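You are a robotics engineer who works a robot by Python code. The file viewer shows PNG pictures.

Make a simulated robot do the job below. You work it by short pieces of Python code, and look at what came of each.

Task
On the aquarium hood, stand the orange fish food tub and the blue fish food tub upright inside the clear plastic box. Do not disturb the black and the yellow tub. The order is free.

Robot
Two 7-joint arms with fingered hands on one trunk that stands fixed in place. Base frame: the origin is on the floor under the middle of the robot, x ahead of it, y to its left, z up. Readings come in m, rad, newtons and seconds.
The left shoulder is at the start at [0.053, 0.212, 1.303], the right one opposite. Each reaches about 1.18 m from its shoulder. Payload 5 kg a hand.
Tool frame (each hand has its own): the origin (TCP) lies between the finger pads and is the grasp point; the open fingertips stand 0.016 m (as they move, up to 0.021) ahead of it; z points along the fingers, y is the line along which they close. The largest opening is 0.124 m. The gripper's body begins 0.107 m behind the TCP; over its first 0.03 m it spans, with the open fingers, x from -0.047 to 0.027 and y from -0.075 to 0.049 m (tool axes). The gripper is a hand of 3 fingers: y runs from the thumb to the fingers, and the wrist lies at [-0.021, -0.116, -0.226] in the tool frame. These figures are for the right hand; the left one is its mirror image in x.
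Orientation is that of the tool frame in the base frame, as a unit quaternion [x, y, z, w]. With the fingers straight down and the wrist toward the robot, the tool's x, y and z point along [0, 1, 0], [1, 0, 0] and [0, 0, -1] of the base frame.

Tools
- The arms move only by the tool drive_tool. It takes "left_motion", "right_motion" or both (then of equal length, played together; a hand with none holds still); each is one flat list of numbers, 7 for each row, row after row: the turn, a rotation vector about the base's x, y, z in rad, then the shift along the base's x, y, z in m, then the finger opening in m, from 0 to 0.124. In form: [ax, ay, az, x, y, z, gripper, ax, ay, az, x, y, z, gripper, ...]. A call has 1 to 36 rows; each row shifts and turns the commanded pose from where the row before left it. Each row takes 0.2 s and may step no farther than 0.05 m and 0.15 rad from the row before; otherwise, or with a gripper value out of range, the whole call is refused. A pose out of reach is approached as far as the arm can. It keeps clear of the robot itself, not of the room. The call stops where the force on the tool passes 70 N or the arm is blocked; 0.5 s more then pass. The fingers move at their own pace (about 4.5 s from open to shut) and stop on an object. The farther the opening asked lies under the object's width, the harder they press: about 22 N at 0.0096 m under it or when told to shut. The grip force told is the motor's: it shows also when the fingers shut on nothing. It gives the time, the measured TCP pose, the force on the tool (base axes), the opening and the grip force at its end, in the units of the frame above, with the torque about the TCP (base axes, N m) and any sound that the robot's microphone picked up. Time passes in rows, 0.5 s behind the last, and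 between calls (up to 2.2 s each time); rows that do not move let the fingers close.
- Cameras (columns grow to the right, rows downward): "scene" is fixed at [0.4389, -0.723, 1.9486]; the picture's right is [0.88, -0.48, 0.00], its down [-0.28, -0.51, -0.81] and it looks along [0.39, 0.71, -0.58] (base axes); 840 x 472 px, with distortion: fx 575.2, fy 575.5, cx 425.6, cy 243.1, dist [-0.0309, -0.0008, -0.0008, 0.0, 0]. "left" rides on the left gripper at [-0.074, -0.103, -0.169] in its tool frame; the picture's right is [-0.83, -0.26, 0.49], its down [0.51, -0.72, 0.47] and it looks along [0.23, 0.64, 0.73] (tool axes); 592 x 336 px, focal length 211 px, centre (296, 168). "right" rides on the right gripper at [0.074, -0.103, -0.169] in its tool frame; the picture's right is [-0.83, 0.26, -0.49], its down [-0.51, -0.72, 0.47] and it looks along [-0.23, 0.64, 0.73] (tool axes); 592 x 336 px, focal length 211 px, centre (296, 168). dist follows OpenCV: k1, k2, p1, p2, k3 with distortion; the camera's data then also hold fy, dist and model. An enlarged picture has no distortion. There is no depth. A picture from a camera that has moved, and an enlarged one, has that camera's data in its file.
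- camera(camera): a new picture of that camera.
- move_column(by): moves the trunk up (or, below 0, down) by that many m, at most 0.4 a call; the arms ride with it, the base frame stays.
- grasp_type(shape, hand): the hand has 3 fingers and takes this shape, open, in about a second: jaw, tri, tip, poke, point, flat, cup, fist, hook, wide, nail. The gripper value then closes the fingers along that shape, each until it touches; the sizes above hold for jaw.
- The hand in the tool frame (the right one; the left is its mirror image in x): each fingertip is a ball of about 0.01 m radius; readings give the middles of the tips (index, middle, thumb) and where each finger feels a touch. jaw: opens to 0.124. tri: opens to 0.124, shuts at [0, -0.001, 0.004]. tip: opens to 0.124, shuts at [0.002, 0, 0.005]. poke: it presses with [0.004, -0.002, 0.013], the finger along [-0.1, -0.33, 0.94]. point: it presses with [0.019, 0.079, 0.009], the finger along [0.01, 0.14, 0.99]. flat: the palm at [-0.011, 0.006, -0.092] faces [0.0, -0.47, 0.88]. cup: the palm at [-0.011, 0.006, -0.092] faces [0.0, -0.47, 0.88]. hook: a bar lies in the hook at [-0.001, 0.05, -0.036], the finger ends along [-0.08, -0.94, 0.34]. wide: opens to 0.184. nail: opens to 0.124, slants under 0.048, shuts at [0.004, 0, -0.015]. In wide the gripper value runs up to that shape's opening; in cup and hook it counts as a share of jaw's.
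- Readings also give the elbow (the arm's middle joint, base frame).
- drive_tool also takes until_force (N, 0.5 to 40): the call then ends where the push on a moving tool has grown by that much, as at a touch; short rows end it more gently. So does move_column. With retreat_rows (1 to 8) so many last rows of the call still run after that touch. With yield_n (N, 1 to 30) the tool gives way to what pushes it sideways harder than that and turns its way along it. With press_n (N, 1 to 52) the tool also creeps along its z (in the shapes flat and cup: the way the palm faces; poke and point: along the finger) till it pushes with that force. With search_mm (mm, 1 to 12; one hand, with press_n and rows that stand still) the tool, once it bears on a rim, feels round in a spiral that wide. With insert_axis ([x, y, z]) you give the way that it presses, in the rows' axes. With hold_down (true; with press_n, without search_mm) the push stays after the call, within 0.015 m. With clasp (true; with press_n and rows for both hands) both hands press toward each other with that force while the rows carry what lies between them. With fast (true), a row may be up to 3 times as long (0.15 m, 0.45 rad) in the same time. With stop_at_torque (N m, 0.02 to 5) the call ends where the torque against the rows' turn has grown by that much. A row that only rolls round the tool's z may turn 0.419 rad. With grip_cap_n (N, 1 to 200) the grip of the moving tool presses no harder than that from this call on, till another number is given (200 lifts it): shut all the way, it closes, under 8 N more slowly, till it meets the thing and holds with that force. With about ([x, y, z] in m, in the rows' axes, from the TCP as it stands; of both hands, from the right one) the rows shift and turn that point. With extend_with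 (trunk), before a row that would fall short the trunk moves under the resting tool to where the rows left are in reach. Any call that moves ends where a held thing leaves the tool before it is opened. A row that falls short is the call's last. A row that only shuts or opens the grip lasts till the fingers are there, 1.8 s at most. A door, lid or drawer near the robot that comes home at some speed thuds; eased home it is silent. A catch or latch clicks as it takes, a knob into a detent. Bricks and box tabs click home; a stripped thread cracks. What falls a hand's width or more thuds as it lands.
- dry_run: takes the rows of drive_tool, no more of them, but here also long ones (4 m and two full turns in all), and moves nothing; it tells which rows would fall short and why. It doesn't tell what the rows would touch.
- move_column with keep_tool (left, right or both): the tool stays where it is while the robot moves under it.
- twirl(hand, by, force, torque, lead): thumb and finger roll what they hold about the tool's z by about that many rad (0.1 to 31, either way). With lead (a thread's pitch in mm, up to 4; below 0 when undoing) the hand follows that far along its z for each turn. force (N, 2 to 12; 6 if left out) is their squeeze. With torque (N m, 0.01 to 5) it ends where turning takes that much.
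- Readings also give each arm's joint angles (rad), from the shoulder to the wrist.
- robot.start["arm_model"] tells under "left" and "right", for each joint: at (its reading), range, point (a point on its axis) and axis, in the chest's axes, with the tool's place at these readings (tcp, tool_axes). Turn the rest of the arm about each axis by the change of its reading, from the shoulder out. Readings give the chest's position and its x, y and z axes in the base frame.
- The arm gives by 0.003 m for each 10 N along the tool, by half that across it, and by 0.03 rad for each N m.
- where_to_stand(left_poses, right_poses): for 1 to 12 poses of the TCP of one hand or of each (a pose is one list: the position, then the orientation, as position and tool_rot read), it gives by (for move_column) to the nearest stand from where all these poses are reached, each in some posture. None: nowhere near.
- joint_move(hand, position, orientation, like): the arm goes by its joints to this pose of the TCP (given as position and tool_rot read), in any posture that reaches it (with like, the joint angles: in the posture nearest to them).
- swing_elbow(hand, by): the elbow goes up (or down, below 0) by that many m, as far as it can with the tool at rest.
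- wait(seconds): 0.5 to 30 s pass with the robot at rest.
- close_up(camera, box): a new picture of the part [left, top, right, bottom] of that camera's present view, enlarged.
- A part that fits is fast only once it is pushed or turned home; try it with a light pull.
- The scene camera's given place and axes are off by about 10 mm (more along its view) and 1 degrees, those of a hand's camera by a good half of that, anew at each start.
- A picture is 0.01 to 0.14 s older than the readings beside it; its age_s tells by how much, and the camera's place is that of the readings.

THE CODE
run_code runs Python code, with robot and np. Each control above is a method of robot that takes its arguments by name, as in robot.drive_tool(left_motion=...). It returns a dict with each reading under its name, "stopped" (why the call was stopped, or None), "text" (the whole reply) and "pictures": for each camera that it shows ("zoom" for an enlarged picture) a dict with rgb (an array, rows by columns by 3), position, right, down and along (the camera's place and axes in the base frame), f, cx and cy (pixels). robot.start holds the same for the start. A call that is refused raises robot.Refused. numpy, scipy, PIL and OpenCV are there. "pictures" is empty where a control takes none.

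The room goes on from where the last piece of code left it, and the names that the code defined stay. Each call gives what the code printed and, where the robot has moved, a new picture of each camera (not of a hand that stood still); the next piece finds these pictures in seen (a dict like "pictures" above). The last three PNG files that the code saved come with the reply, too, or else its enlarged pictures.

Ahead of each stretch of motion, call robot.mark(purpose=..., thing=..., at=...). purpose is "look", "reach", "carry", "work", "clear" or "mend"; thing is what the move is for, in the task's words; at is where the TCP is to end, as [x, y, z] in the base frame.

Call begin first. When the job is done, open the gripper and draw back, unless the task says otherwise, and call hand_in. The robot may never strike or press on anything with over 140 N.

Request:
begin()

```text
The code runs in /workdir/runs/start0.
time: 0.0
left_position: [0.6927, 0.0395, 1.6718]
left_tool_rot: [0.707, 0.707, 0.0, 0.0]
left_contact_force: [0.2, -0.4, -0.3]
left_ft_torque: [0.01, -0.02, -0.02]
left_grip_width: 0.1236
left_finger_force: 0.1
left_shape: jaw
left_fingertips: [[-0.0093, 0.0708, 0.0038], [0.016, 0.0716, 0.0045], [0.0, -0.072, 0.0027]]
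left_joint angles: [2.501, 0.298, -1.03, 1.173, 1.279, -2.011, 0.787]
left_elbow: [0.4397, 0.3217, 1.5682]
right_position: [0.4707, -0.3731, 1.5713]
right_tool_rot: [0.707, 0.707, 0.0, -0.001]
right_contact_force: [-1.1, -0.2, -0.8]
right_ft_torque: [0.01, -0.01, -0.01]
right_grip_width: 0.1238
right_finger_force: 0.1
right_shape: jaw
right_fingertips: [[0.0091, 0.0714, 0.0039], [-0.0165, 0.0718, 0.0051], [0.0002, -0.0724, 0.0019]]
right_joint angles: [0.508, 2.108, 0.663, 1.866, 2.042, -1.52, 0.585]
right_elbow: [0.0417, -0.6119, 1.5662]
trunk travel left (down, up): [-0.491, 0.072]
chest position: [0.0339, 0.0001, 1.3105]
chest axes: [[0.9348, 0.0, -0.3552], [0.0, 1.0, 0.0], [0.3552, 0.0, 0.9348]]
at 0 s; pictures: scene, right, left
```

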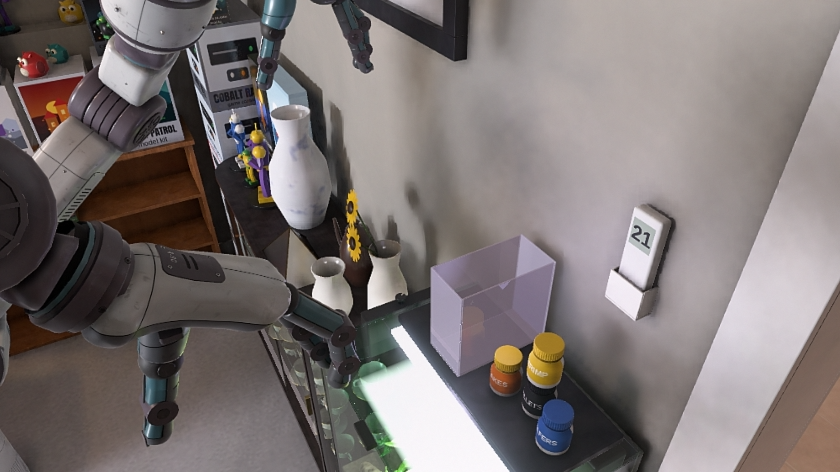

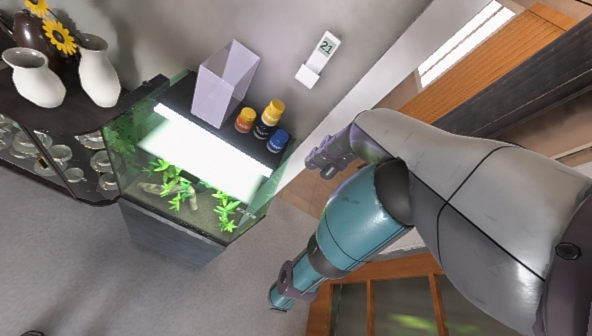

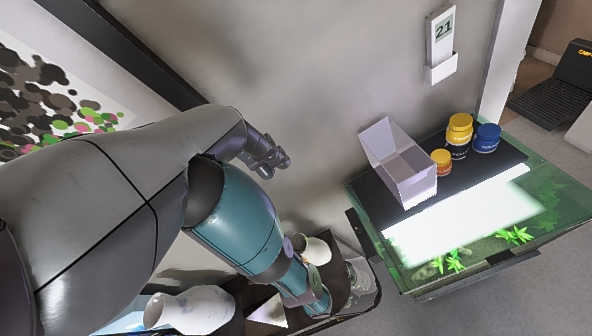

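```python
import numpy as np, cv2
from PIL import Image
print(robot.start.keys())
for k,p in robot.start['pictures'].items():
    print(k,{a:(b if a!='rgb' else b.shape) for a,b in p.items()})
Z={}
def zoom(cam,box,name):
    r=robot.close_up(camera=cam,box=box)
    p=r['pictures']['zoom']; Z[name]=p
    Image.fromarray(p['rgb']).save(name+'.png')
    print(name,{a:(b if a!='rgb' else b.shape) for a,b in p.items()})
    return p
zoom('scene',[400,220,680,472],'s1')
zoom('right',[170,30,320,170],'r1')
zoom('left',[345,95,525,225],'l1')
print(robot.start['arm_model'])
```

```text
dict_keys(['stopped', 'text', 'time', 'left_position', 'left_tool_rot', 'left_contact_force', 'left_ft_torque', 'left_grip_width', 'left_finger_force', 'left_shape', 'left_fingertips', 'left_joint angles', 'left_elbow', 'right_position', 'right_tool_rot', 'right_contact_force', 'right_ft_torque', 'right_grip_width', 'right_finger_force', 'right_shape', 'right_fingertips', 'right_joint angles', 'right_elbow', 'trunk travel left (down, up)', 'chest position', 'chest axes', 'pictures', 'arm_model'])
scene {'position': array([ 0.4389, -0.723 ,  1.9486]), 'right': array([ 0.8763, -0.4818,  0.    ]), 'down': array([-0.2819, -0.5126, -0.811 ]), 'along': array([ 0.3908,  0.7107, -0.585 ]), 'f': 575.2, 'cx': 425.6, 'cy': 243.1, 'fy': 575.5, 'dist': array([-0.0309, -0.0008, -0.0008,  0.    ,  0.    ]), 'model': 'radial', 'age_s': 0.02, 'rgb': (472, 840, 3)}
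right {'position': array([ 0.3673, -0.2989,  1.7398]), 'right': array([ 0.2623, -0.8295,  0.4932]), 'down': array([-0.7215, -0.508 , -0.4706]), 'along': array([ 0.6409, -0.2324, -0.7316]), 'f': 211.0, 'cx': 296.0, 'cy': 168.0, 'age_s': 0.028, 'rgb': (336, 592, 3)}
left {'position': array([ 0.5897, -0.0329,  1.8407]), 'right': array([-0.2613, -0.831 , -0.491 ]), 'down': array([-0.7223,  0.5058, -0.4716]), 'along': array([ 0.6403,  0.2314, -0.7325]), 'f': 211.0, 'cx': 296.0, 'cy': 168.0, 'age_s': 0.025, 'rgb': (336, 592, 3)}
s1 {'position': array([ 0.4389, -0.723 ,  1.9486]), 'right': array([ 0.8763, -0.4818,  0.    ]), 'down': array([-0.2819, -0.5126, -0.811 ]), 'along': array([ 0.3908,  0.7107, -0.585 ]), 'f': 1071.1, 'cx': 204.1, 'cy': 42.9, 'age_s': 0.02, 'rgb': (475, 840, 3)}
r1 {'position': array([ 0.3673, -0.2989,  1.7398]), 'right': array([ 0.2623, -0.8295,  0.4932]), 'down': array([-0.7215, -0.508 , -0.4706]), 'along': array([ 0.6409, -0.2324, -0.7316]), 'f': 506.4, 'cx': 418.4, 'cy': 331.2, 'age_s': 0.028, 'rgb': (336, 592, 3)}
l1 {'position': array([ 0.5897, -0.0329,  1.8407]), 'right': array([-0.2613, -0.831 , -0.491 ]), 'down': array([-0.7223,  0.5058, -0.4716]), 'along': array([ 0.6403,  0.2314, -0.7325]), 'f': 545.3, 'cx': -63.3, 'cy': 188.7, 'age_s': 0.025, 'rgb': (336, 592, 3)}
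{'left': {'at': [2.50018, 0.29915, -1.03062, 1.17304, 1.27915, -2.0101, 0.78767], 'range': [[-1.15192, 2.96706], [-0.40143, 2.56563], [-2.56563, 2.56563], [0.03491, 2.51327], [-2.86234, 2.86234], [-2.00713, 2.00713], [-3.00197, 3.00197]], 'point': [[0.02, 0.1279, 0.0], [0.02, 0.2117, 0.0], [0.102, 0.254, 0.1099], [0.2841, 0.3233, 0.3846], [0.304, 0.2538, 0.5113], [0.2982, 0.0612, 0.7416], [0.3448, 0.0612, 0.7122]], 'axis': [[0.0, -1.0, 0.0], [-0.8013, 0.0, 0.5983], [-0.5717, -0.2946, -0.7657], [0.7778, -0.4915, -0.3917], [0.0191, 0.6414, -0.767], [-0.378, -0.7055, -0.5995], [-0.8458, 0.0, 0.5334]], 'slides': [False, False, False, False, False, False, False], 'tcp': [0.4865, 0.0398, 0.5718], 'tool_axes': [[0.0, 1.0, 0.0], [0.9351, 0.0, 0.3545], [0.3545, 0.0, -0.9351]]}, 'right': {'at': [0.50702, 2.10801, 0.66253, 1.86541, 2.04221, -1.52088, 0.58381], 'range': [[-1.15192, 2.96706], [-0.40143, 2.56563], [-2.56563, 2.56563], [0.03491, 2.51327], [-2.86234, 2.86234], [-2.00713, 2.00713], [-3.00197, 3.00197]], 'point': [[0.02, -0.128, 0.0], [0.02, -0.2117, 0.0], [-0.0157, -0.335, 0.0642], [-0.0834, -0.6114, 0.2443], [-0.0187, -0.5599, 0.3644], [0.1273, -0.3945, 0.5682], [0.1738, -0.3945, 0.5389]], 'axis': [[0.0, -1.0, 0.0], [-0.8742, 0.0, -0.4856], [-0.2485, -0.8591, 0.4474], [-0.8666, 0.4035, 0.2935], [0.4862, 0.5506, 0.6786], [0.2936, -0.8343, 0.4666], [0.8463, 0.0, -0.5327]], 'slides': [False, False, False, False, False, False, False], 'tcp': [0.3156, -0.3732, 0.3985], 'tool_axes': [[0.0, 1.0, -0.0001], [0.9347, 0.0001, 0.3553], [0.3553, -0.0001, -0.9347]]}}
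at 0 s; pictures: s1.png, r1.png, l1.png
```

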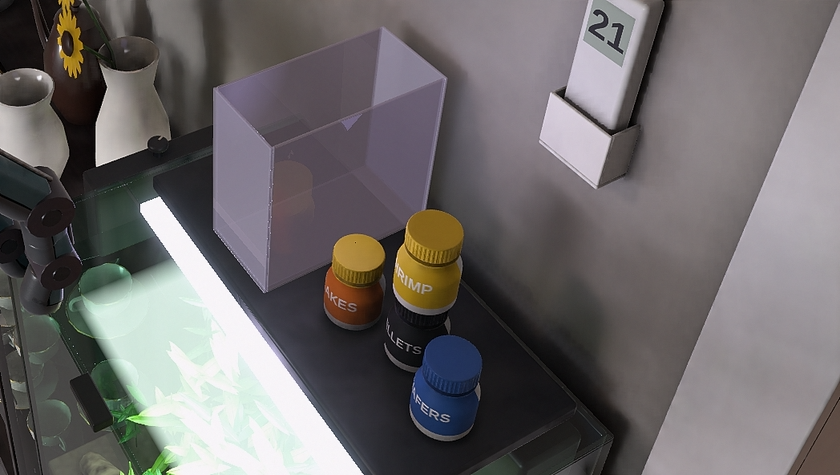

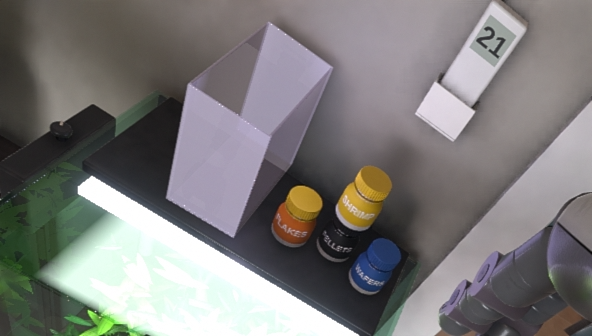

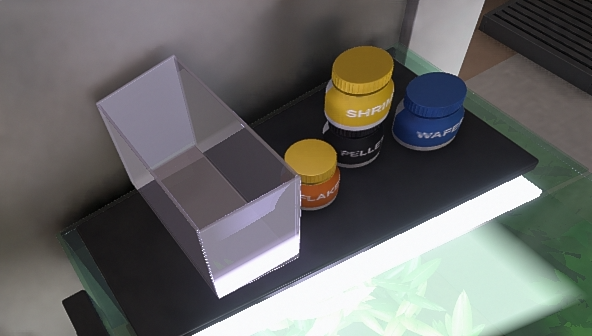

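```python
def zoomu(cam,box,name,s=2):
    r=robot.close_up(camera=cam,box=box)
    p=dict(r['pictures']['zoom'])
    if s!=1:
        p['rgb']=cv2.resize(p['rgb'],None,fx=s,fy=s,interpolation=cv2.INTER_CUBIC)
        p['f']*=s; p['cx']=(p['cx']+0.5)*s-0.5; p['cy']=(p['cy']+0.5)*s-0.5
    Z[name]=p
    Image.fromarray(p['rgb']).save(name+'.png')
    print(name,p['f'],p['cx'],p['cy'],p['rgb'].shape)
    return p
zoomu('scene',[390,225,610,385],'s2',1.5)
zoomu('right',[175,35,305,160],'r2',2)
zoomu('left',[350,105,510,215],'l2',2)
```

```text
s2 2545.6499999999996 298.6 80.35 (712, 1260, 3)
r2 1134.4 893.5 715.5 (672, 1184, 3)
l2 1289.0 -226.1 385.3 (672, 1184, 3)
at 0 s; pictures: s2.png, r2.png, l2.png
```

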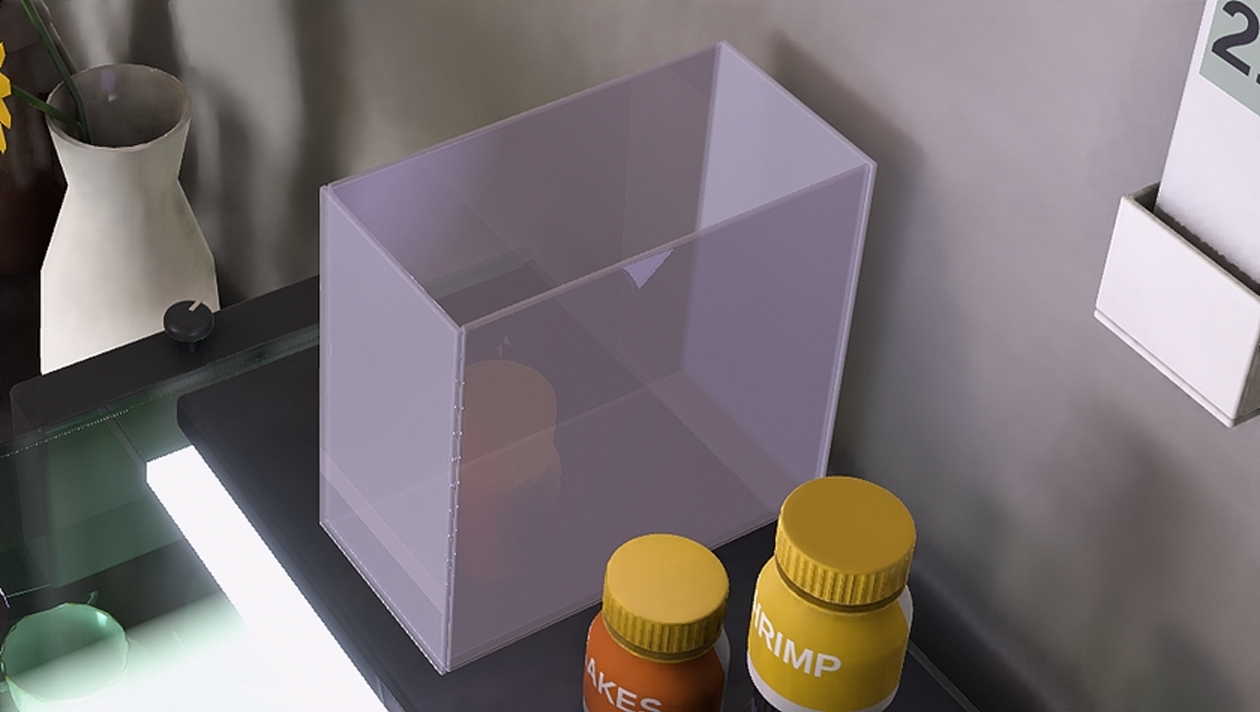

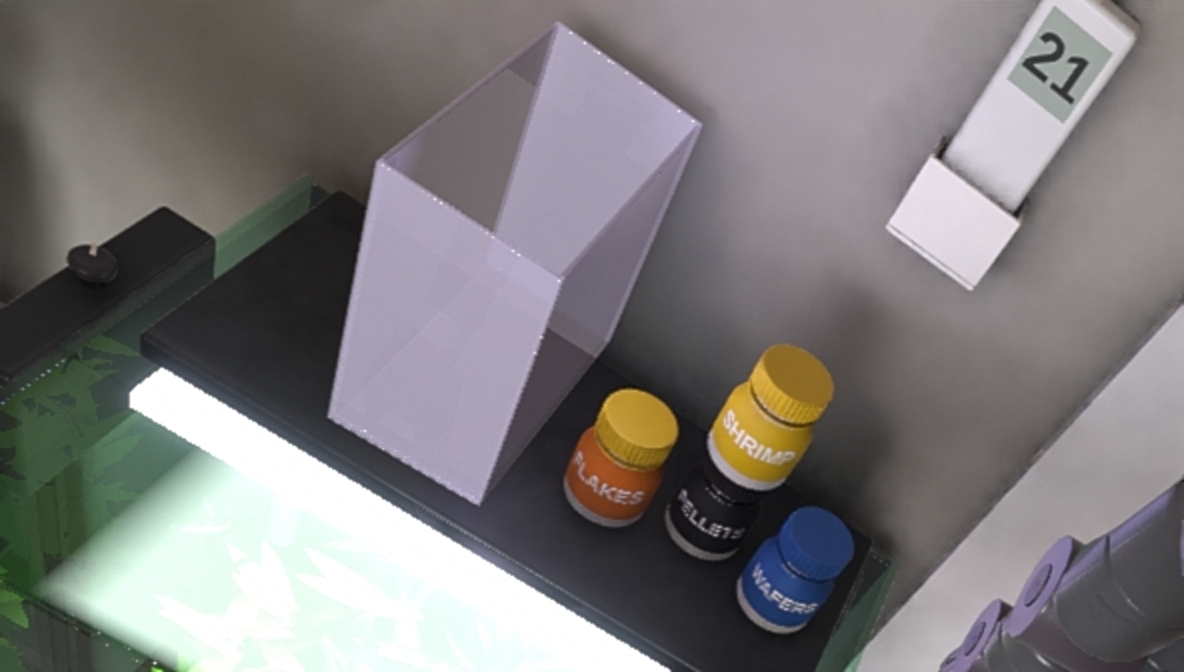

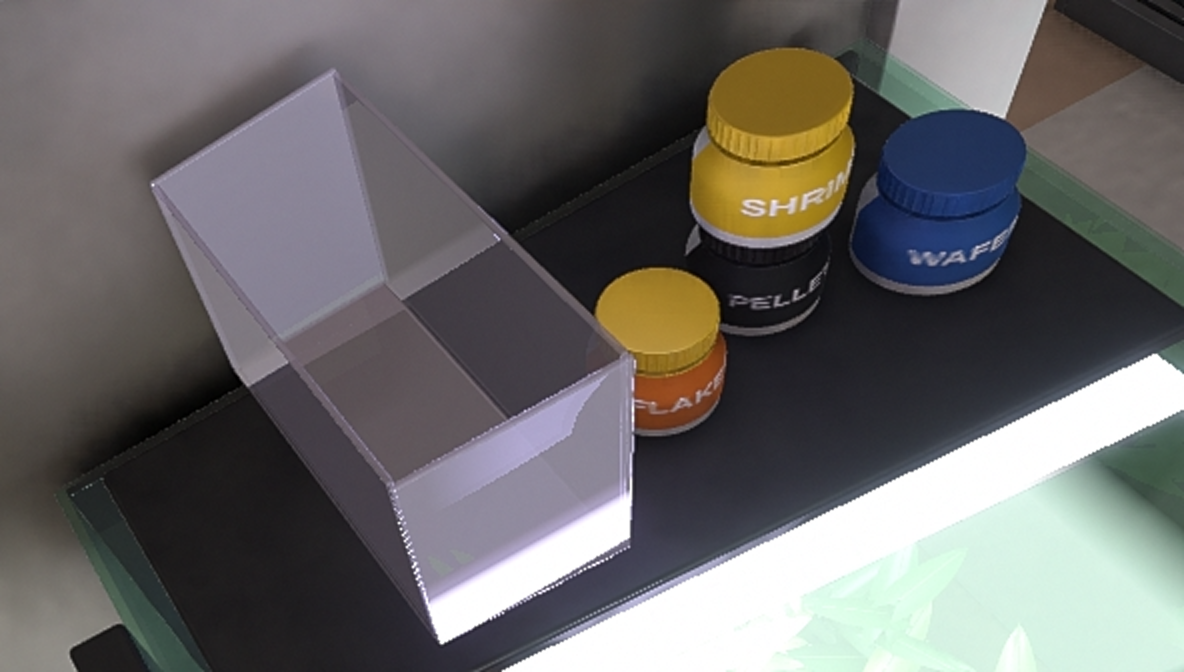

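```python
from scipy.optimize import least_squares
from scipy.spatial.transform import Rotation as Rot
def ray(p,uv):
    d=np.array(p['along'])+np.array(p['right'])*(uv[0]-p['cx'])/p['f']+np.array(p['down'])*(uv[1]-p['cy'])/p['f']
    return np.array(p['position']),d/np.linalg.norm(d)
def proj(p,X):
    X=np.atleast_2d(X)-p['position']
    z=X@p['along']
    return np.stack([p['cx']+p['f']*(X@p['right'])/z,p['cy']+p['f']*(X@p['down'])/z],-1)
def tri(obs,ZZ=None):
    ZZ=ZZ or Z
    A=np.zeros((3,3));b=np.zeros(3)
    for n,uv in obs.items():
        o,d=ray(ZZ[n],uv);M=np.eye(3)-np.outer(d,d);A+=M;b+=M@o
    X=np.linalg.solve(A,b)
    return X
obs={
'TNL':dict(s2=(321,187),r2=(378,161),l2=(390,487)),
'TNR':dict(s2=(461,331),r2=(561,279),l2=(632,353)),
'TFL':dict(s2=(724,41),r2=(559,22),l2=(151,184)),
'TFR':dict(s2=(877,163),r2=(702,123),l2=(336,68)),
'BNL':dict(s2=(320,523),r2=(329,416),l2=(441,643)),
'BNR':dict(s2=(443,675),r2=(480,505),l2=(630,546)),
'or':dict(s2=(667,577),r2=(638,417),l2=(657,310)),
'ye':dict(s2=(847,526),r2=(796,374),l2=(781,93)),
'bl':dict(s1=(453,357),r2=(817,537),l2=(954,153)),
'hold1':dict(s2=(1231,427),r2=(971,290)),
'hold2':dict(s2=(1094,316),r2=(887,227)),
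'hoodNL':dict(s2=(179,398),r2=(142,334)),
'knob':dict(s2=(188,318),r2=(92,260)),
}
for k,o in obs.items():
    X=tri(o); print(k,X.round(4),{n:(proj(Z[n],X)[0]-uv).round(1).tolist() for n,uv in o.items()})
def adj(p,d):
    q=dict(p);R=Rot.from_rotvec(d[3:]).as_matrix()
    q['position']=p['position']+d[:3]
    for a in('right','down','along'):q[a]=R@p[a]
    return q
keys=list(obs)
def res(v):
    D={'s':v[:6],'r':v[6:12],'l':v[12:18]};P=v[18:].reshape(-1,3)
    out=[]
    for k,X in zip(keys,P):
        for n,uv in obs[k].items():
            out+=list((proj(adj(Z[n],D[n[0]]),X)[0]-uv)/1.5)
    out+=list(v[:3]/0.008)+list(v[3:6]/0.012)+list(v[6:9]/0.004)+list(v[9:12]/0.007)+list(v[12:15]/0.004)+list(v[15:18]/0.007)
    Q=dict(zip(keys,P))
    zt=np.mean([Q[k][2] for k in('TNL','TNR','TFL','TFR')])
    out+=[(Q[k][2]-zt)/0.0007 for k in('TNL','TNR','TFL','TFR')]
    out+=list((Q['TNL'][:2]-Q['BNL'][:2])/0.001)+list((Q['TNR'][:2]-Q['BNR'][:2])/0.001)+[(Q['BNL'][2]-Q['BNR'][2])/0.0007]
    return np.array(out)
v0=np.r_[np.zeros(18),np.concatenate([tri(obs[k]) for k in keys])]
s=least_squares(res,v0);print(s.cost,s.x[:18].reshape(3,6).round(4))
D={'s':s.x[:6],'r':s.x[6:12],'l':s.x[12:18]}
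Q=dict(zip(keys,s.x[18:].reshape(-1,3)))
for k in keys:print(k,Q[k].round(4))
zoomu('scene',[470,325,600,465],'s3',1.5)
zoomu('right',[225,95,300,158],'r3',2)
zoomu('left',[420,108,510,182],'l3',2)
```

```text
TNL [ 0.7992 -0.0957  1.3789] {'s2': [14.9, 1.0], 'r2': [-20.6, -8.6], 'l2': [15.0, -4.0]}
TNR [ 0.8024 -0.1851  1.378 ] {'s2': [13.6, 0.3], 'r2': [-15.8, -5.4], 'l2': [15.4, -3.9]}
TFL [ 0.9804 -0.0915  1.3783] {'s2': [10.7, 3.8], 'r2': [-18.3, -9.7], 'l2': [11.9, -8.9]}
TFR [ 0.9825 -0.181   1.3782] {'s2': [9.9, 3.4], 'r2': [-14.7, -6.9], 'l2': [11.6, -8.5]}
BNL [ 0.8    -0.0953  1.208 ] {'s2': [13.6, -1.0], 'r2': [-17.7, -3.5], 'l2': [12.0, -3.9]}
BNR [ 0.8029 -0.1848  1.2059] {'s2': [13.9, -0.7], 'r2': [-16.3, -2.9], 'l2': [13.8, -4.7]}
or [ 0.8608 -0.2361  1.2772] {'s2': [12.1, -0.9], 'r2': [-11.9, -3.2], 'l2': [12.4, -3.1]}
ye [ 0.8809 -0.2975  1.3482] {'s2': [13.3, -1.5], 'r2': [-12.3, -3.3], 'l2': [15.6, -4.6]}
bl [ 0.8619 -0.3576  1.2741] {'s1': [5.4, 0.1], 'r2': [-10.1, -3.8], 'l2': [15.4, -2.4]}
hold1 [ 0.9629 -0.3617  1.4064] {'s2': [-0.4, 2.3], 'r2': [0.3, -1.5]}
hold2 [ 0.9606 -0.3041  1.4084] {'s2': [-0.3, 1.9], 'r2': [0.2, -1.4]}
hoodNL [ 0.7674 -0.0238  1.2321] {'s2': [0.2, -0.6], 'r2': [-0.0, 0.3]}
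knob [0.7935 0.02   1.2304] {'s2': [-0.0, 0.3], 'r2': [-0.1, -0.5]}
10.836652566529652 [[ 0.0082  0.0019 -0.001  -0.0082  0.0029 -0.0042]
 [-0.0034  0.0001  0.0013  0.0011  0.005   0.0079]
 [ 0.0014 -0.0006 -0.001  -0.0011 -0.0014 -0.0077]]
TNL [ 0.8058 -0.0946  1.3695]
TNR [ 0.8081 -0.1857  1.3698]
TFL [ 0.9888 -0.0909  1.3693]
TFR [ 0.9902 -0.1818  1.3699]
BNL [ 0.8064 -0.0942  1.1951]
BNR [ 0.8085 -0.1853  1.195 ]
or [ 0.8666 -0.2377  1.2683]
ye [ 0.8863 -0.2997  1.3411]
bl [ 0.8667 -0.3605  1.2668]
hold1 [ 0.9818 -0.3591  1.3907]
hold2 [ 0.9807 -0.2996  1.3913]
hoodNL [0.7915 0.0026 1.1907]
knob [0.8206 0.0513 1.1863]
s3 2886.3 77.35 -411.04999999999995 (712, 1260, 3)
r3 2250.6 949.9 779.1 (672, 1184, 3)
l3 1916.0 -942.3 545.3 (672, 1184, 3)
at 0 s; pictures: s3.png, r3.png, l3.png
```

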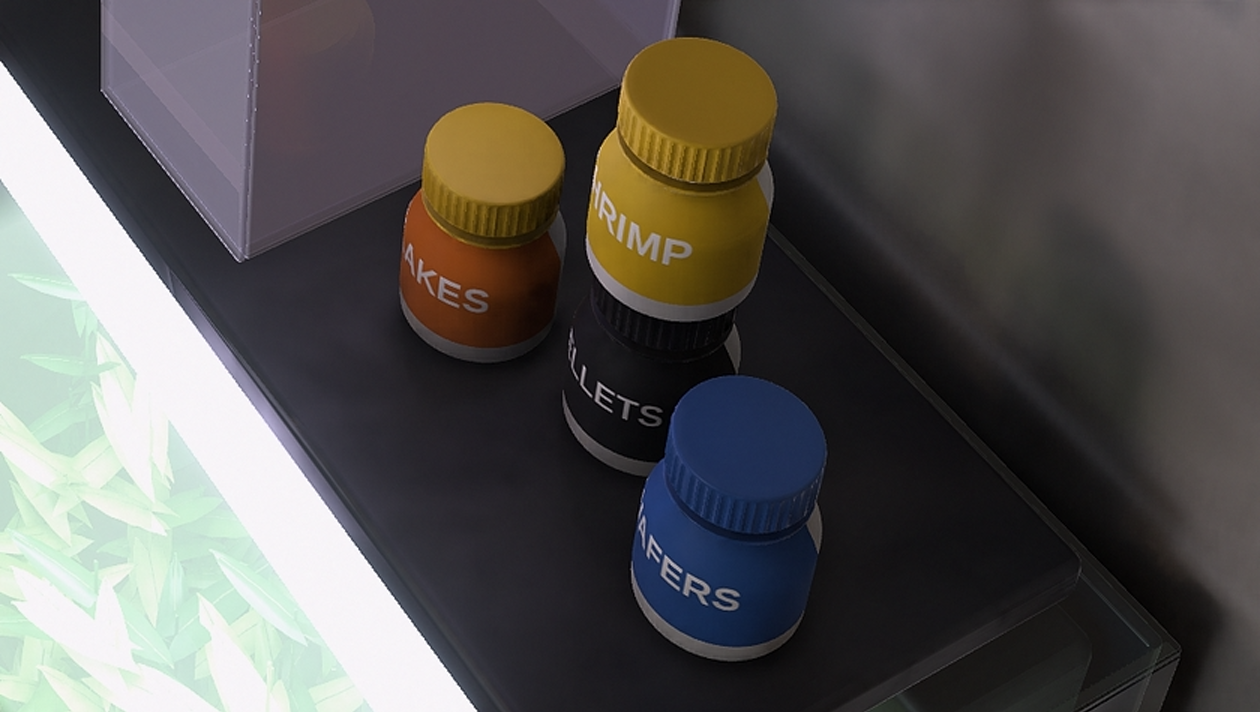

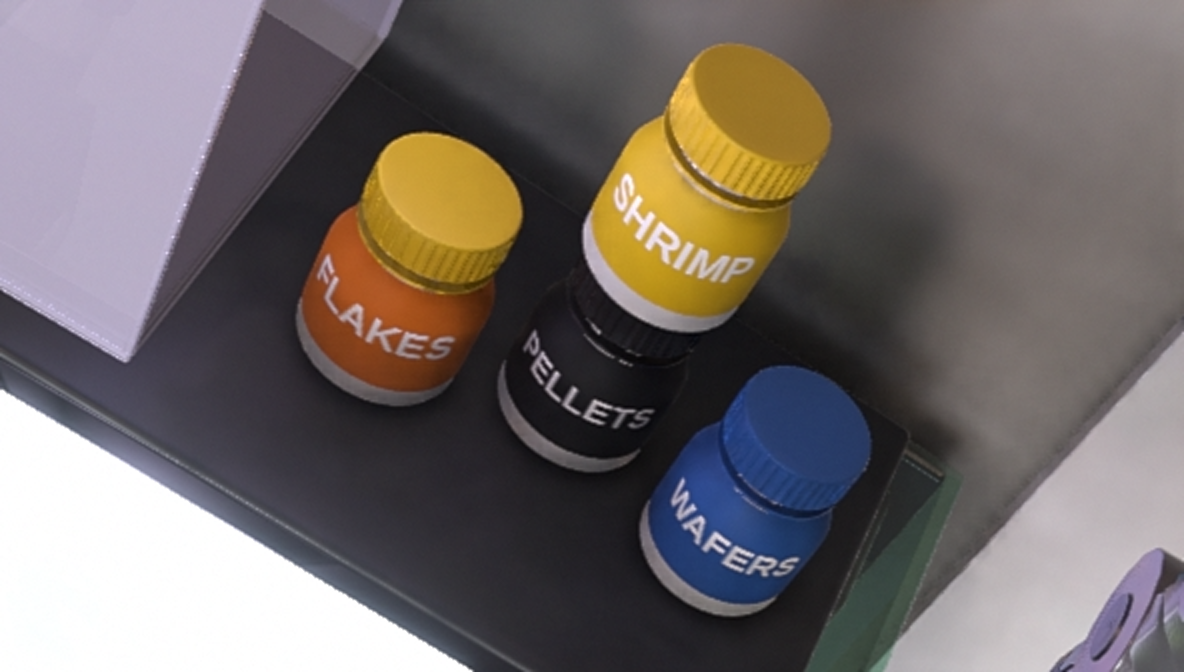

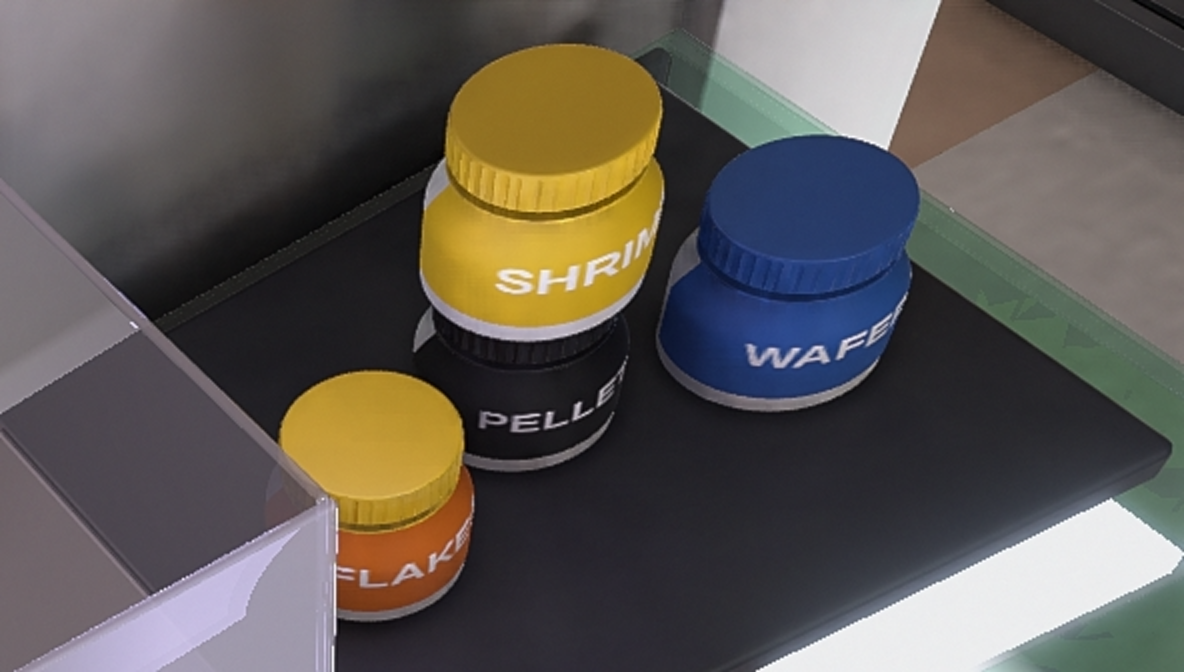

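```python
ZA={n:adj(p,D[n[0]]) for n,p in Z.items()}
def onz(p,uv,z):
    o,d=ray(p,uv);return o+d*(z-o[2])/d[2]
def circ(c,r,z,n=60):
    t=np.linspace(0,2*np.pi,n);return np.stack([c[0]+r*np.cos(t),c[1]+r*np.sin(t),z+0*t],-1)
def draw(p,curves,name,col=(0,255,0)):
    im=np.ascontiguousarray(p['rgb']).copy()
    for c in curves:
        cv2.polylines(im,[(proj(p,c)*8).round().astype(np.int32)],False,col,1,cv2.LINE_AA,3)
    Image.fromarray(im).save(name)
cs=[]
for k in('or','ye','bl'):
    c=Q[k];cs+=[circ(c,0.022,c[2]),circ(c,0.022,c[2]-0.017),circ(c,0.026,c[2]-0.072)]
draw(ZA['s3'],cs,'o1.png');draw(ZA['r3'],cs,'o2.png')
zoomu('scene',[0,170,420,460],'sh',1.5)
```

```text
sh 1380.75 1061.5 178.14999999999998 (712, 1260, 3)
at 0 s; pictures: o1.png, o2.png, sh.png
```

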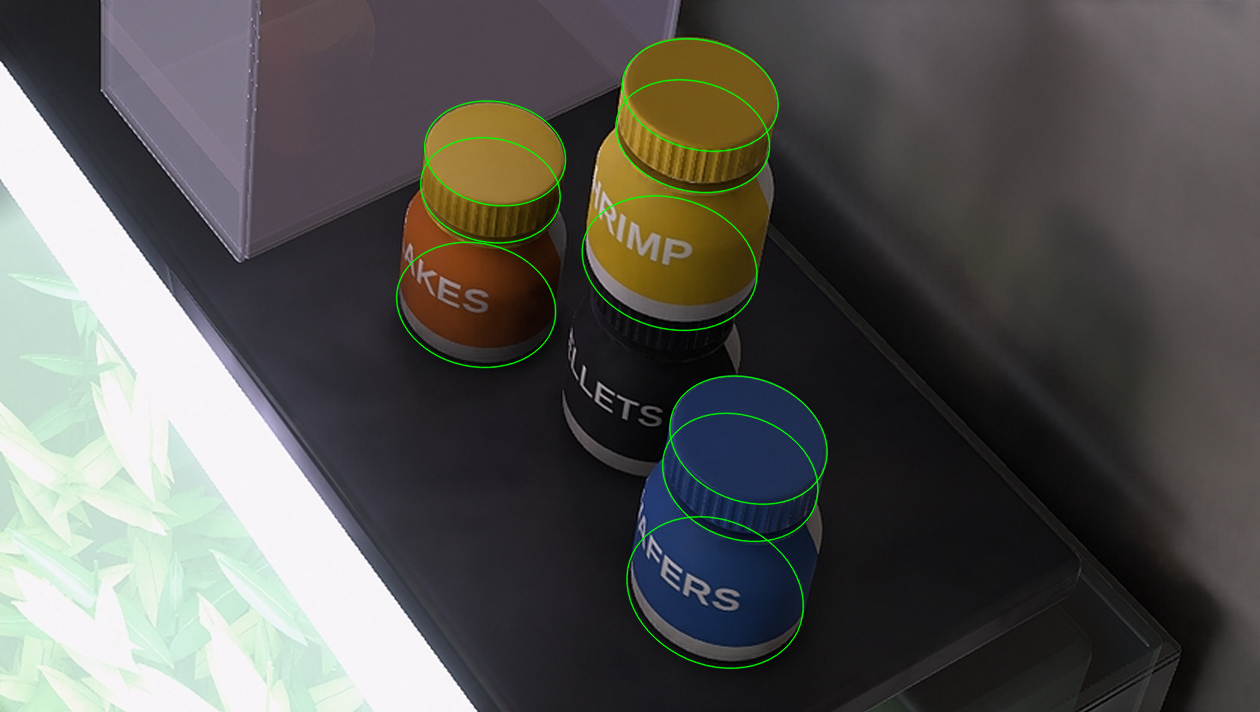

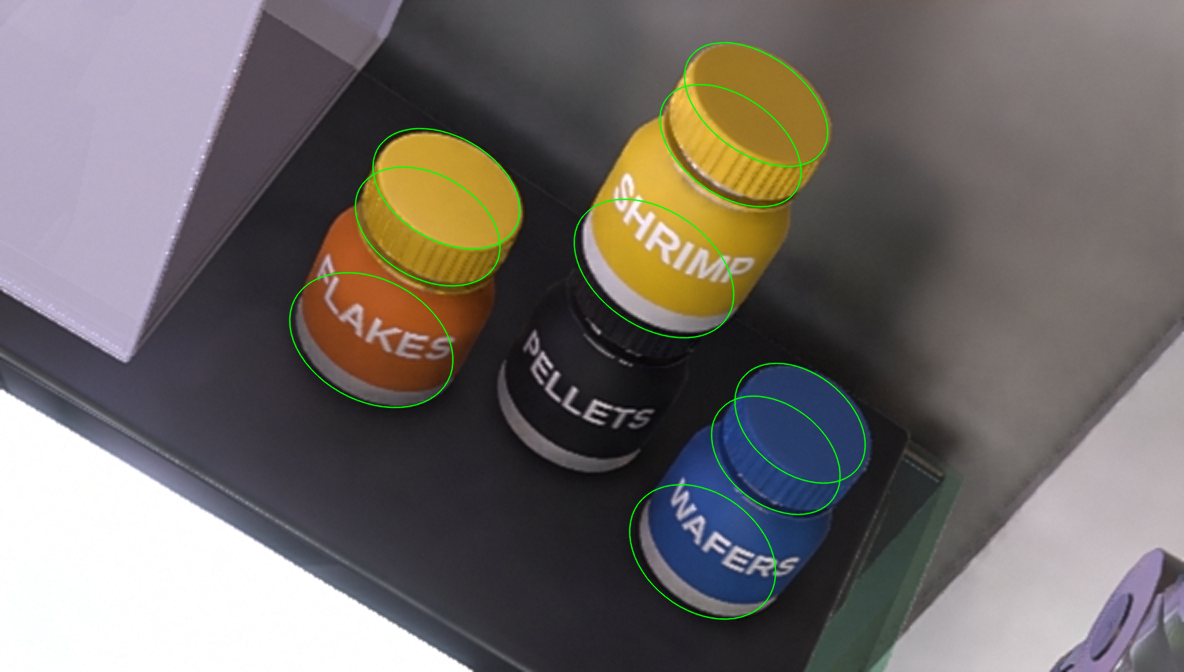

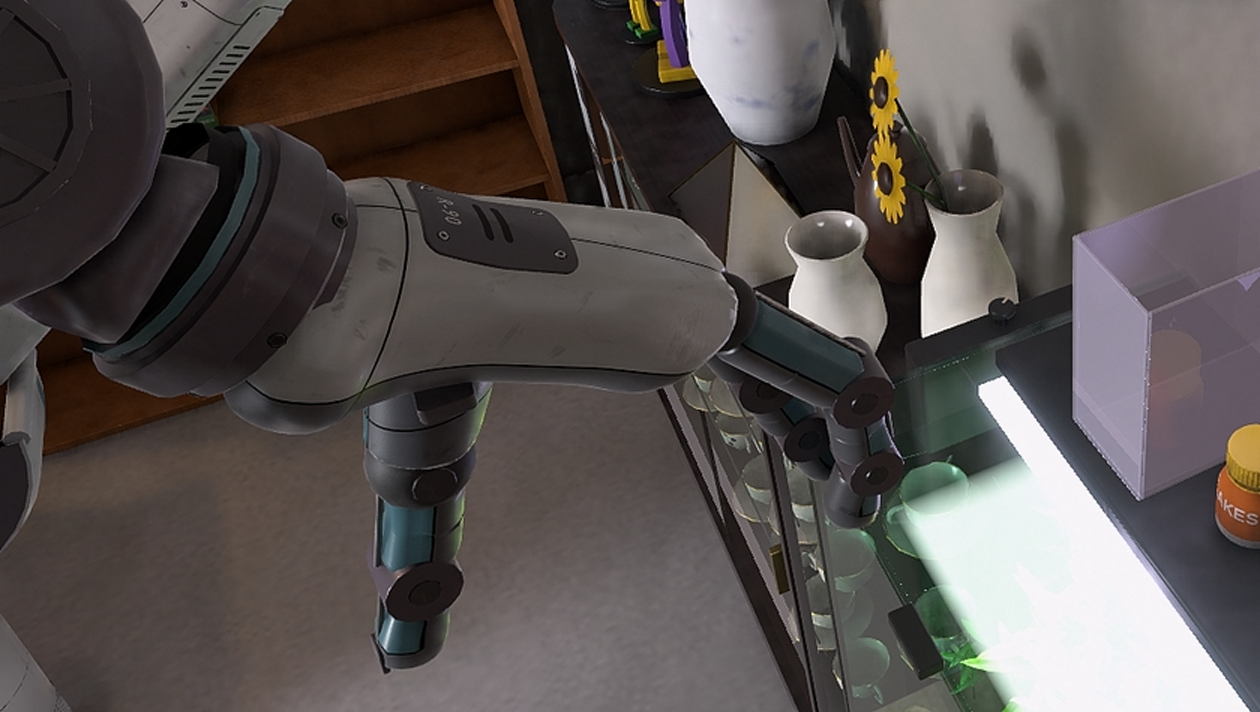

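```python
S=robot.start
def pose(r,h): return np.array(r[h+'_position']),Rot.from_quat(r[h+'_tool_rot']).as_matrix()
def ball(p,c,r):
    d=c-p['position'];d/=np.linalg.norm(d);a=np.cross(d,[0.1,0.2,1]);a/=np.linalg.norm(a);b=np.cross(d,a)
    t=np.linspace(0,2*np.pi,40)[:,None];return c+r*(np.cos(t)*a+np.sin(t)*b)
def tips(r,h):
    P,R=pose(r,h);return P+np.array(r[h+'_fingertips'])@R.T
zoomu('scene',[230,0,400,100],'sl',1.5)
zoomu('right',[240,90,592,336],'rh',2)
ZA={n:adj(p,D[n[0]]) for n,p in Z.items()}
draw(ZA['sh'],[ball(ZA['sh'],c,0.01) for c in tips(S,'right')],'o1.png')
draw(ZA['sl'],[ball(ZA['sl'],c,0.01) for c in tips(S,'left')],'o2.png')
draw(ZA['rh'],[ball(ZA['rh'],c,0.01) for c in tips(S,'right')],'o3.png')
def ontool(p,uv,r,h,x):
    P,R=pose(r,h);o,d=ray(p,uv);o=R.T@(o-P);d=R.T@d
    return o+d*(x-o[0])/d[0]
for n,uv,x in[('PIP',(864,403),-0.03),('DIP',(877,475),-0.028),('tip',(853,505),-0.0165),('MCP',(722,305),-0.02),('th1',(434,485),-0.015),('th2',(425,592),-0.013),('tht',(410,640),0)]:
    print(n,ontool(ZA['sh'],uv,S,'right',x).round(4))
```

```text
sl 4023.1499999999996 1409.8000000000002 1713.3999999999999 (712, 1260, 3)
rh 576.4 375.9 213.5 (672, 1184, 3)
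PIP [-0.03    0.078  -0.0427]
DIP [-0.028   0.0804 -0.004 ]
tip [-0.0165  0.0738  0.02  ]
MCP [-0.02    0.04   -0.0948]
th1 [-0.015  -0.052  -0.0589]
th2 [-0.013  -0.0655 -0.0145]
tht [ 0.     -0.0768  0.0187]
at 0 s; pictures: o1.png, o2.png, o3.png
```

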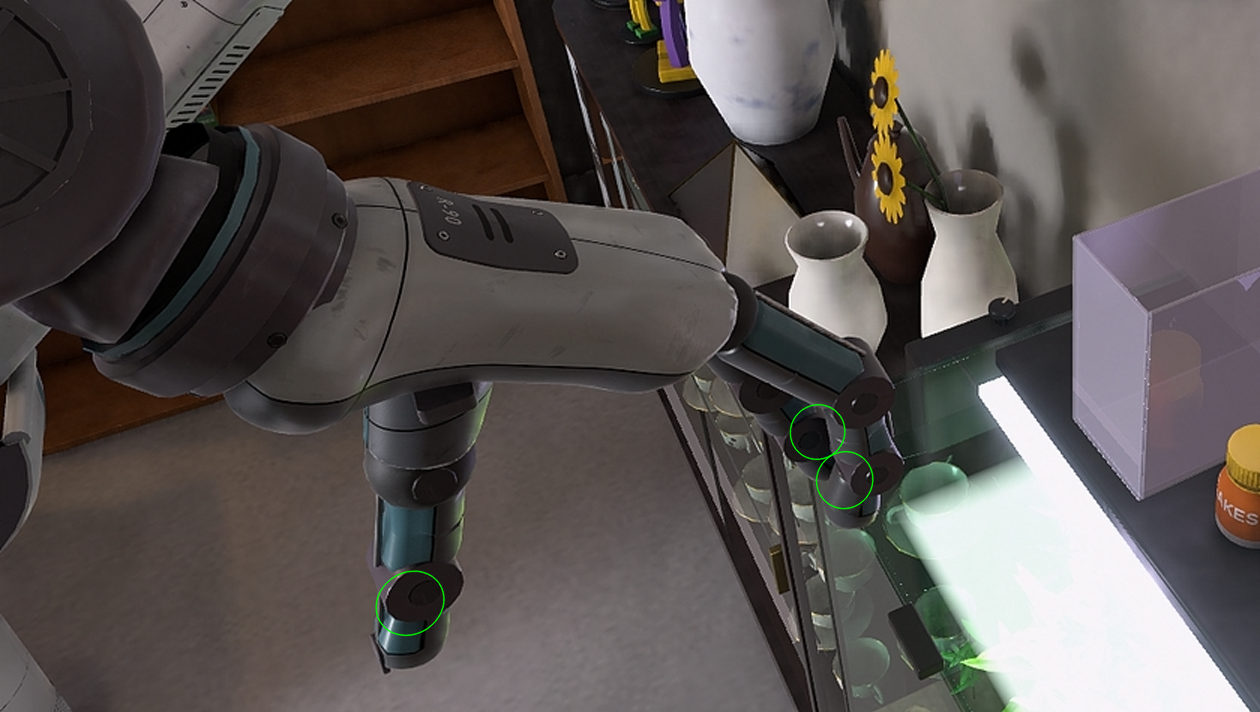

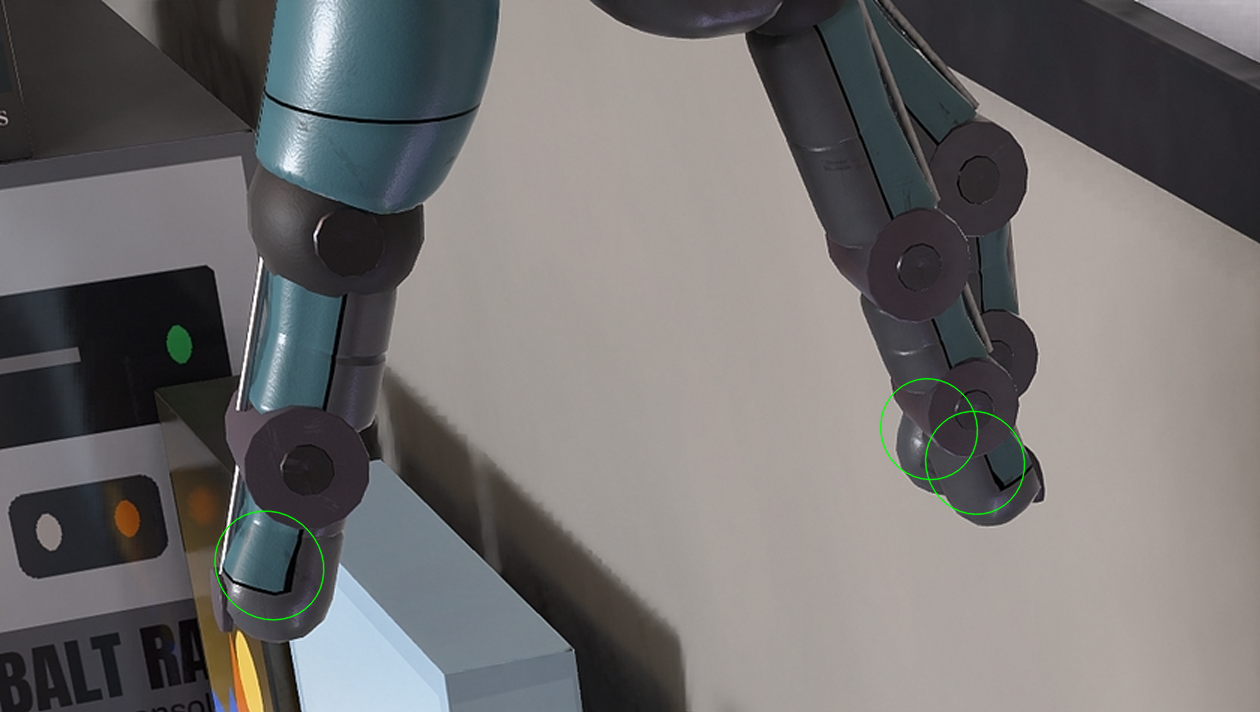

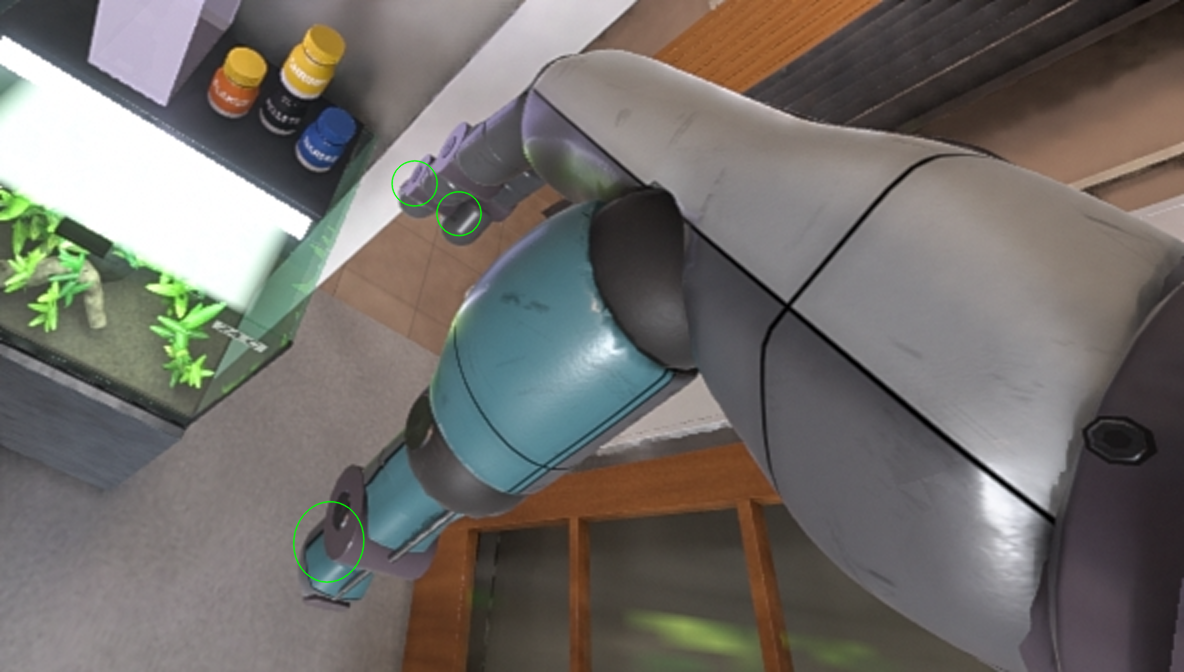

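```python
zoomu('left',[215,130,345,330],'lh',2)
zoomu('right',[255,130,375,320],'rh2',2)
zoomu('scene',[120,300,380,460],'sh2',1.5)
for n,h,o in(('lh','left','o1.png'),('rh2','right','o2.png'),('sh2','right','o3.png')):
    draw(Z[n],[ball(Z[n],c,0.01) for c in tips(S,h)],o);print(n,proj(Z[n],tips(S,h)).round(0))
```

```text
lh 709.0 646.3 128.1 (672, 1184, 3)
rh2 746.2 525.3 134.9 (672, 1184, 3)
sh2 2508.75 1405.75 -248.29999999999998 (712, 1260, 3)
lh [[610.  94.]
 [553. 129.]
 [716. 544.]]
rh2 [[569. 100.]
 [627. 139.]
 [458. 575.]]
sh2 [[1006.  217.]
 [1056.  303.]
 [ 279.  521.]]
at 0 s; pictures: o1.png, o2.png, o3.png
```

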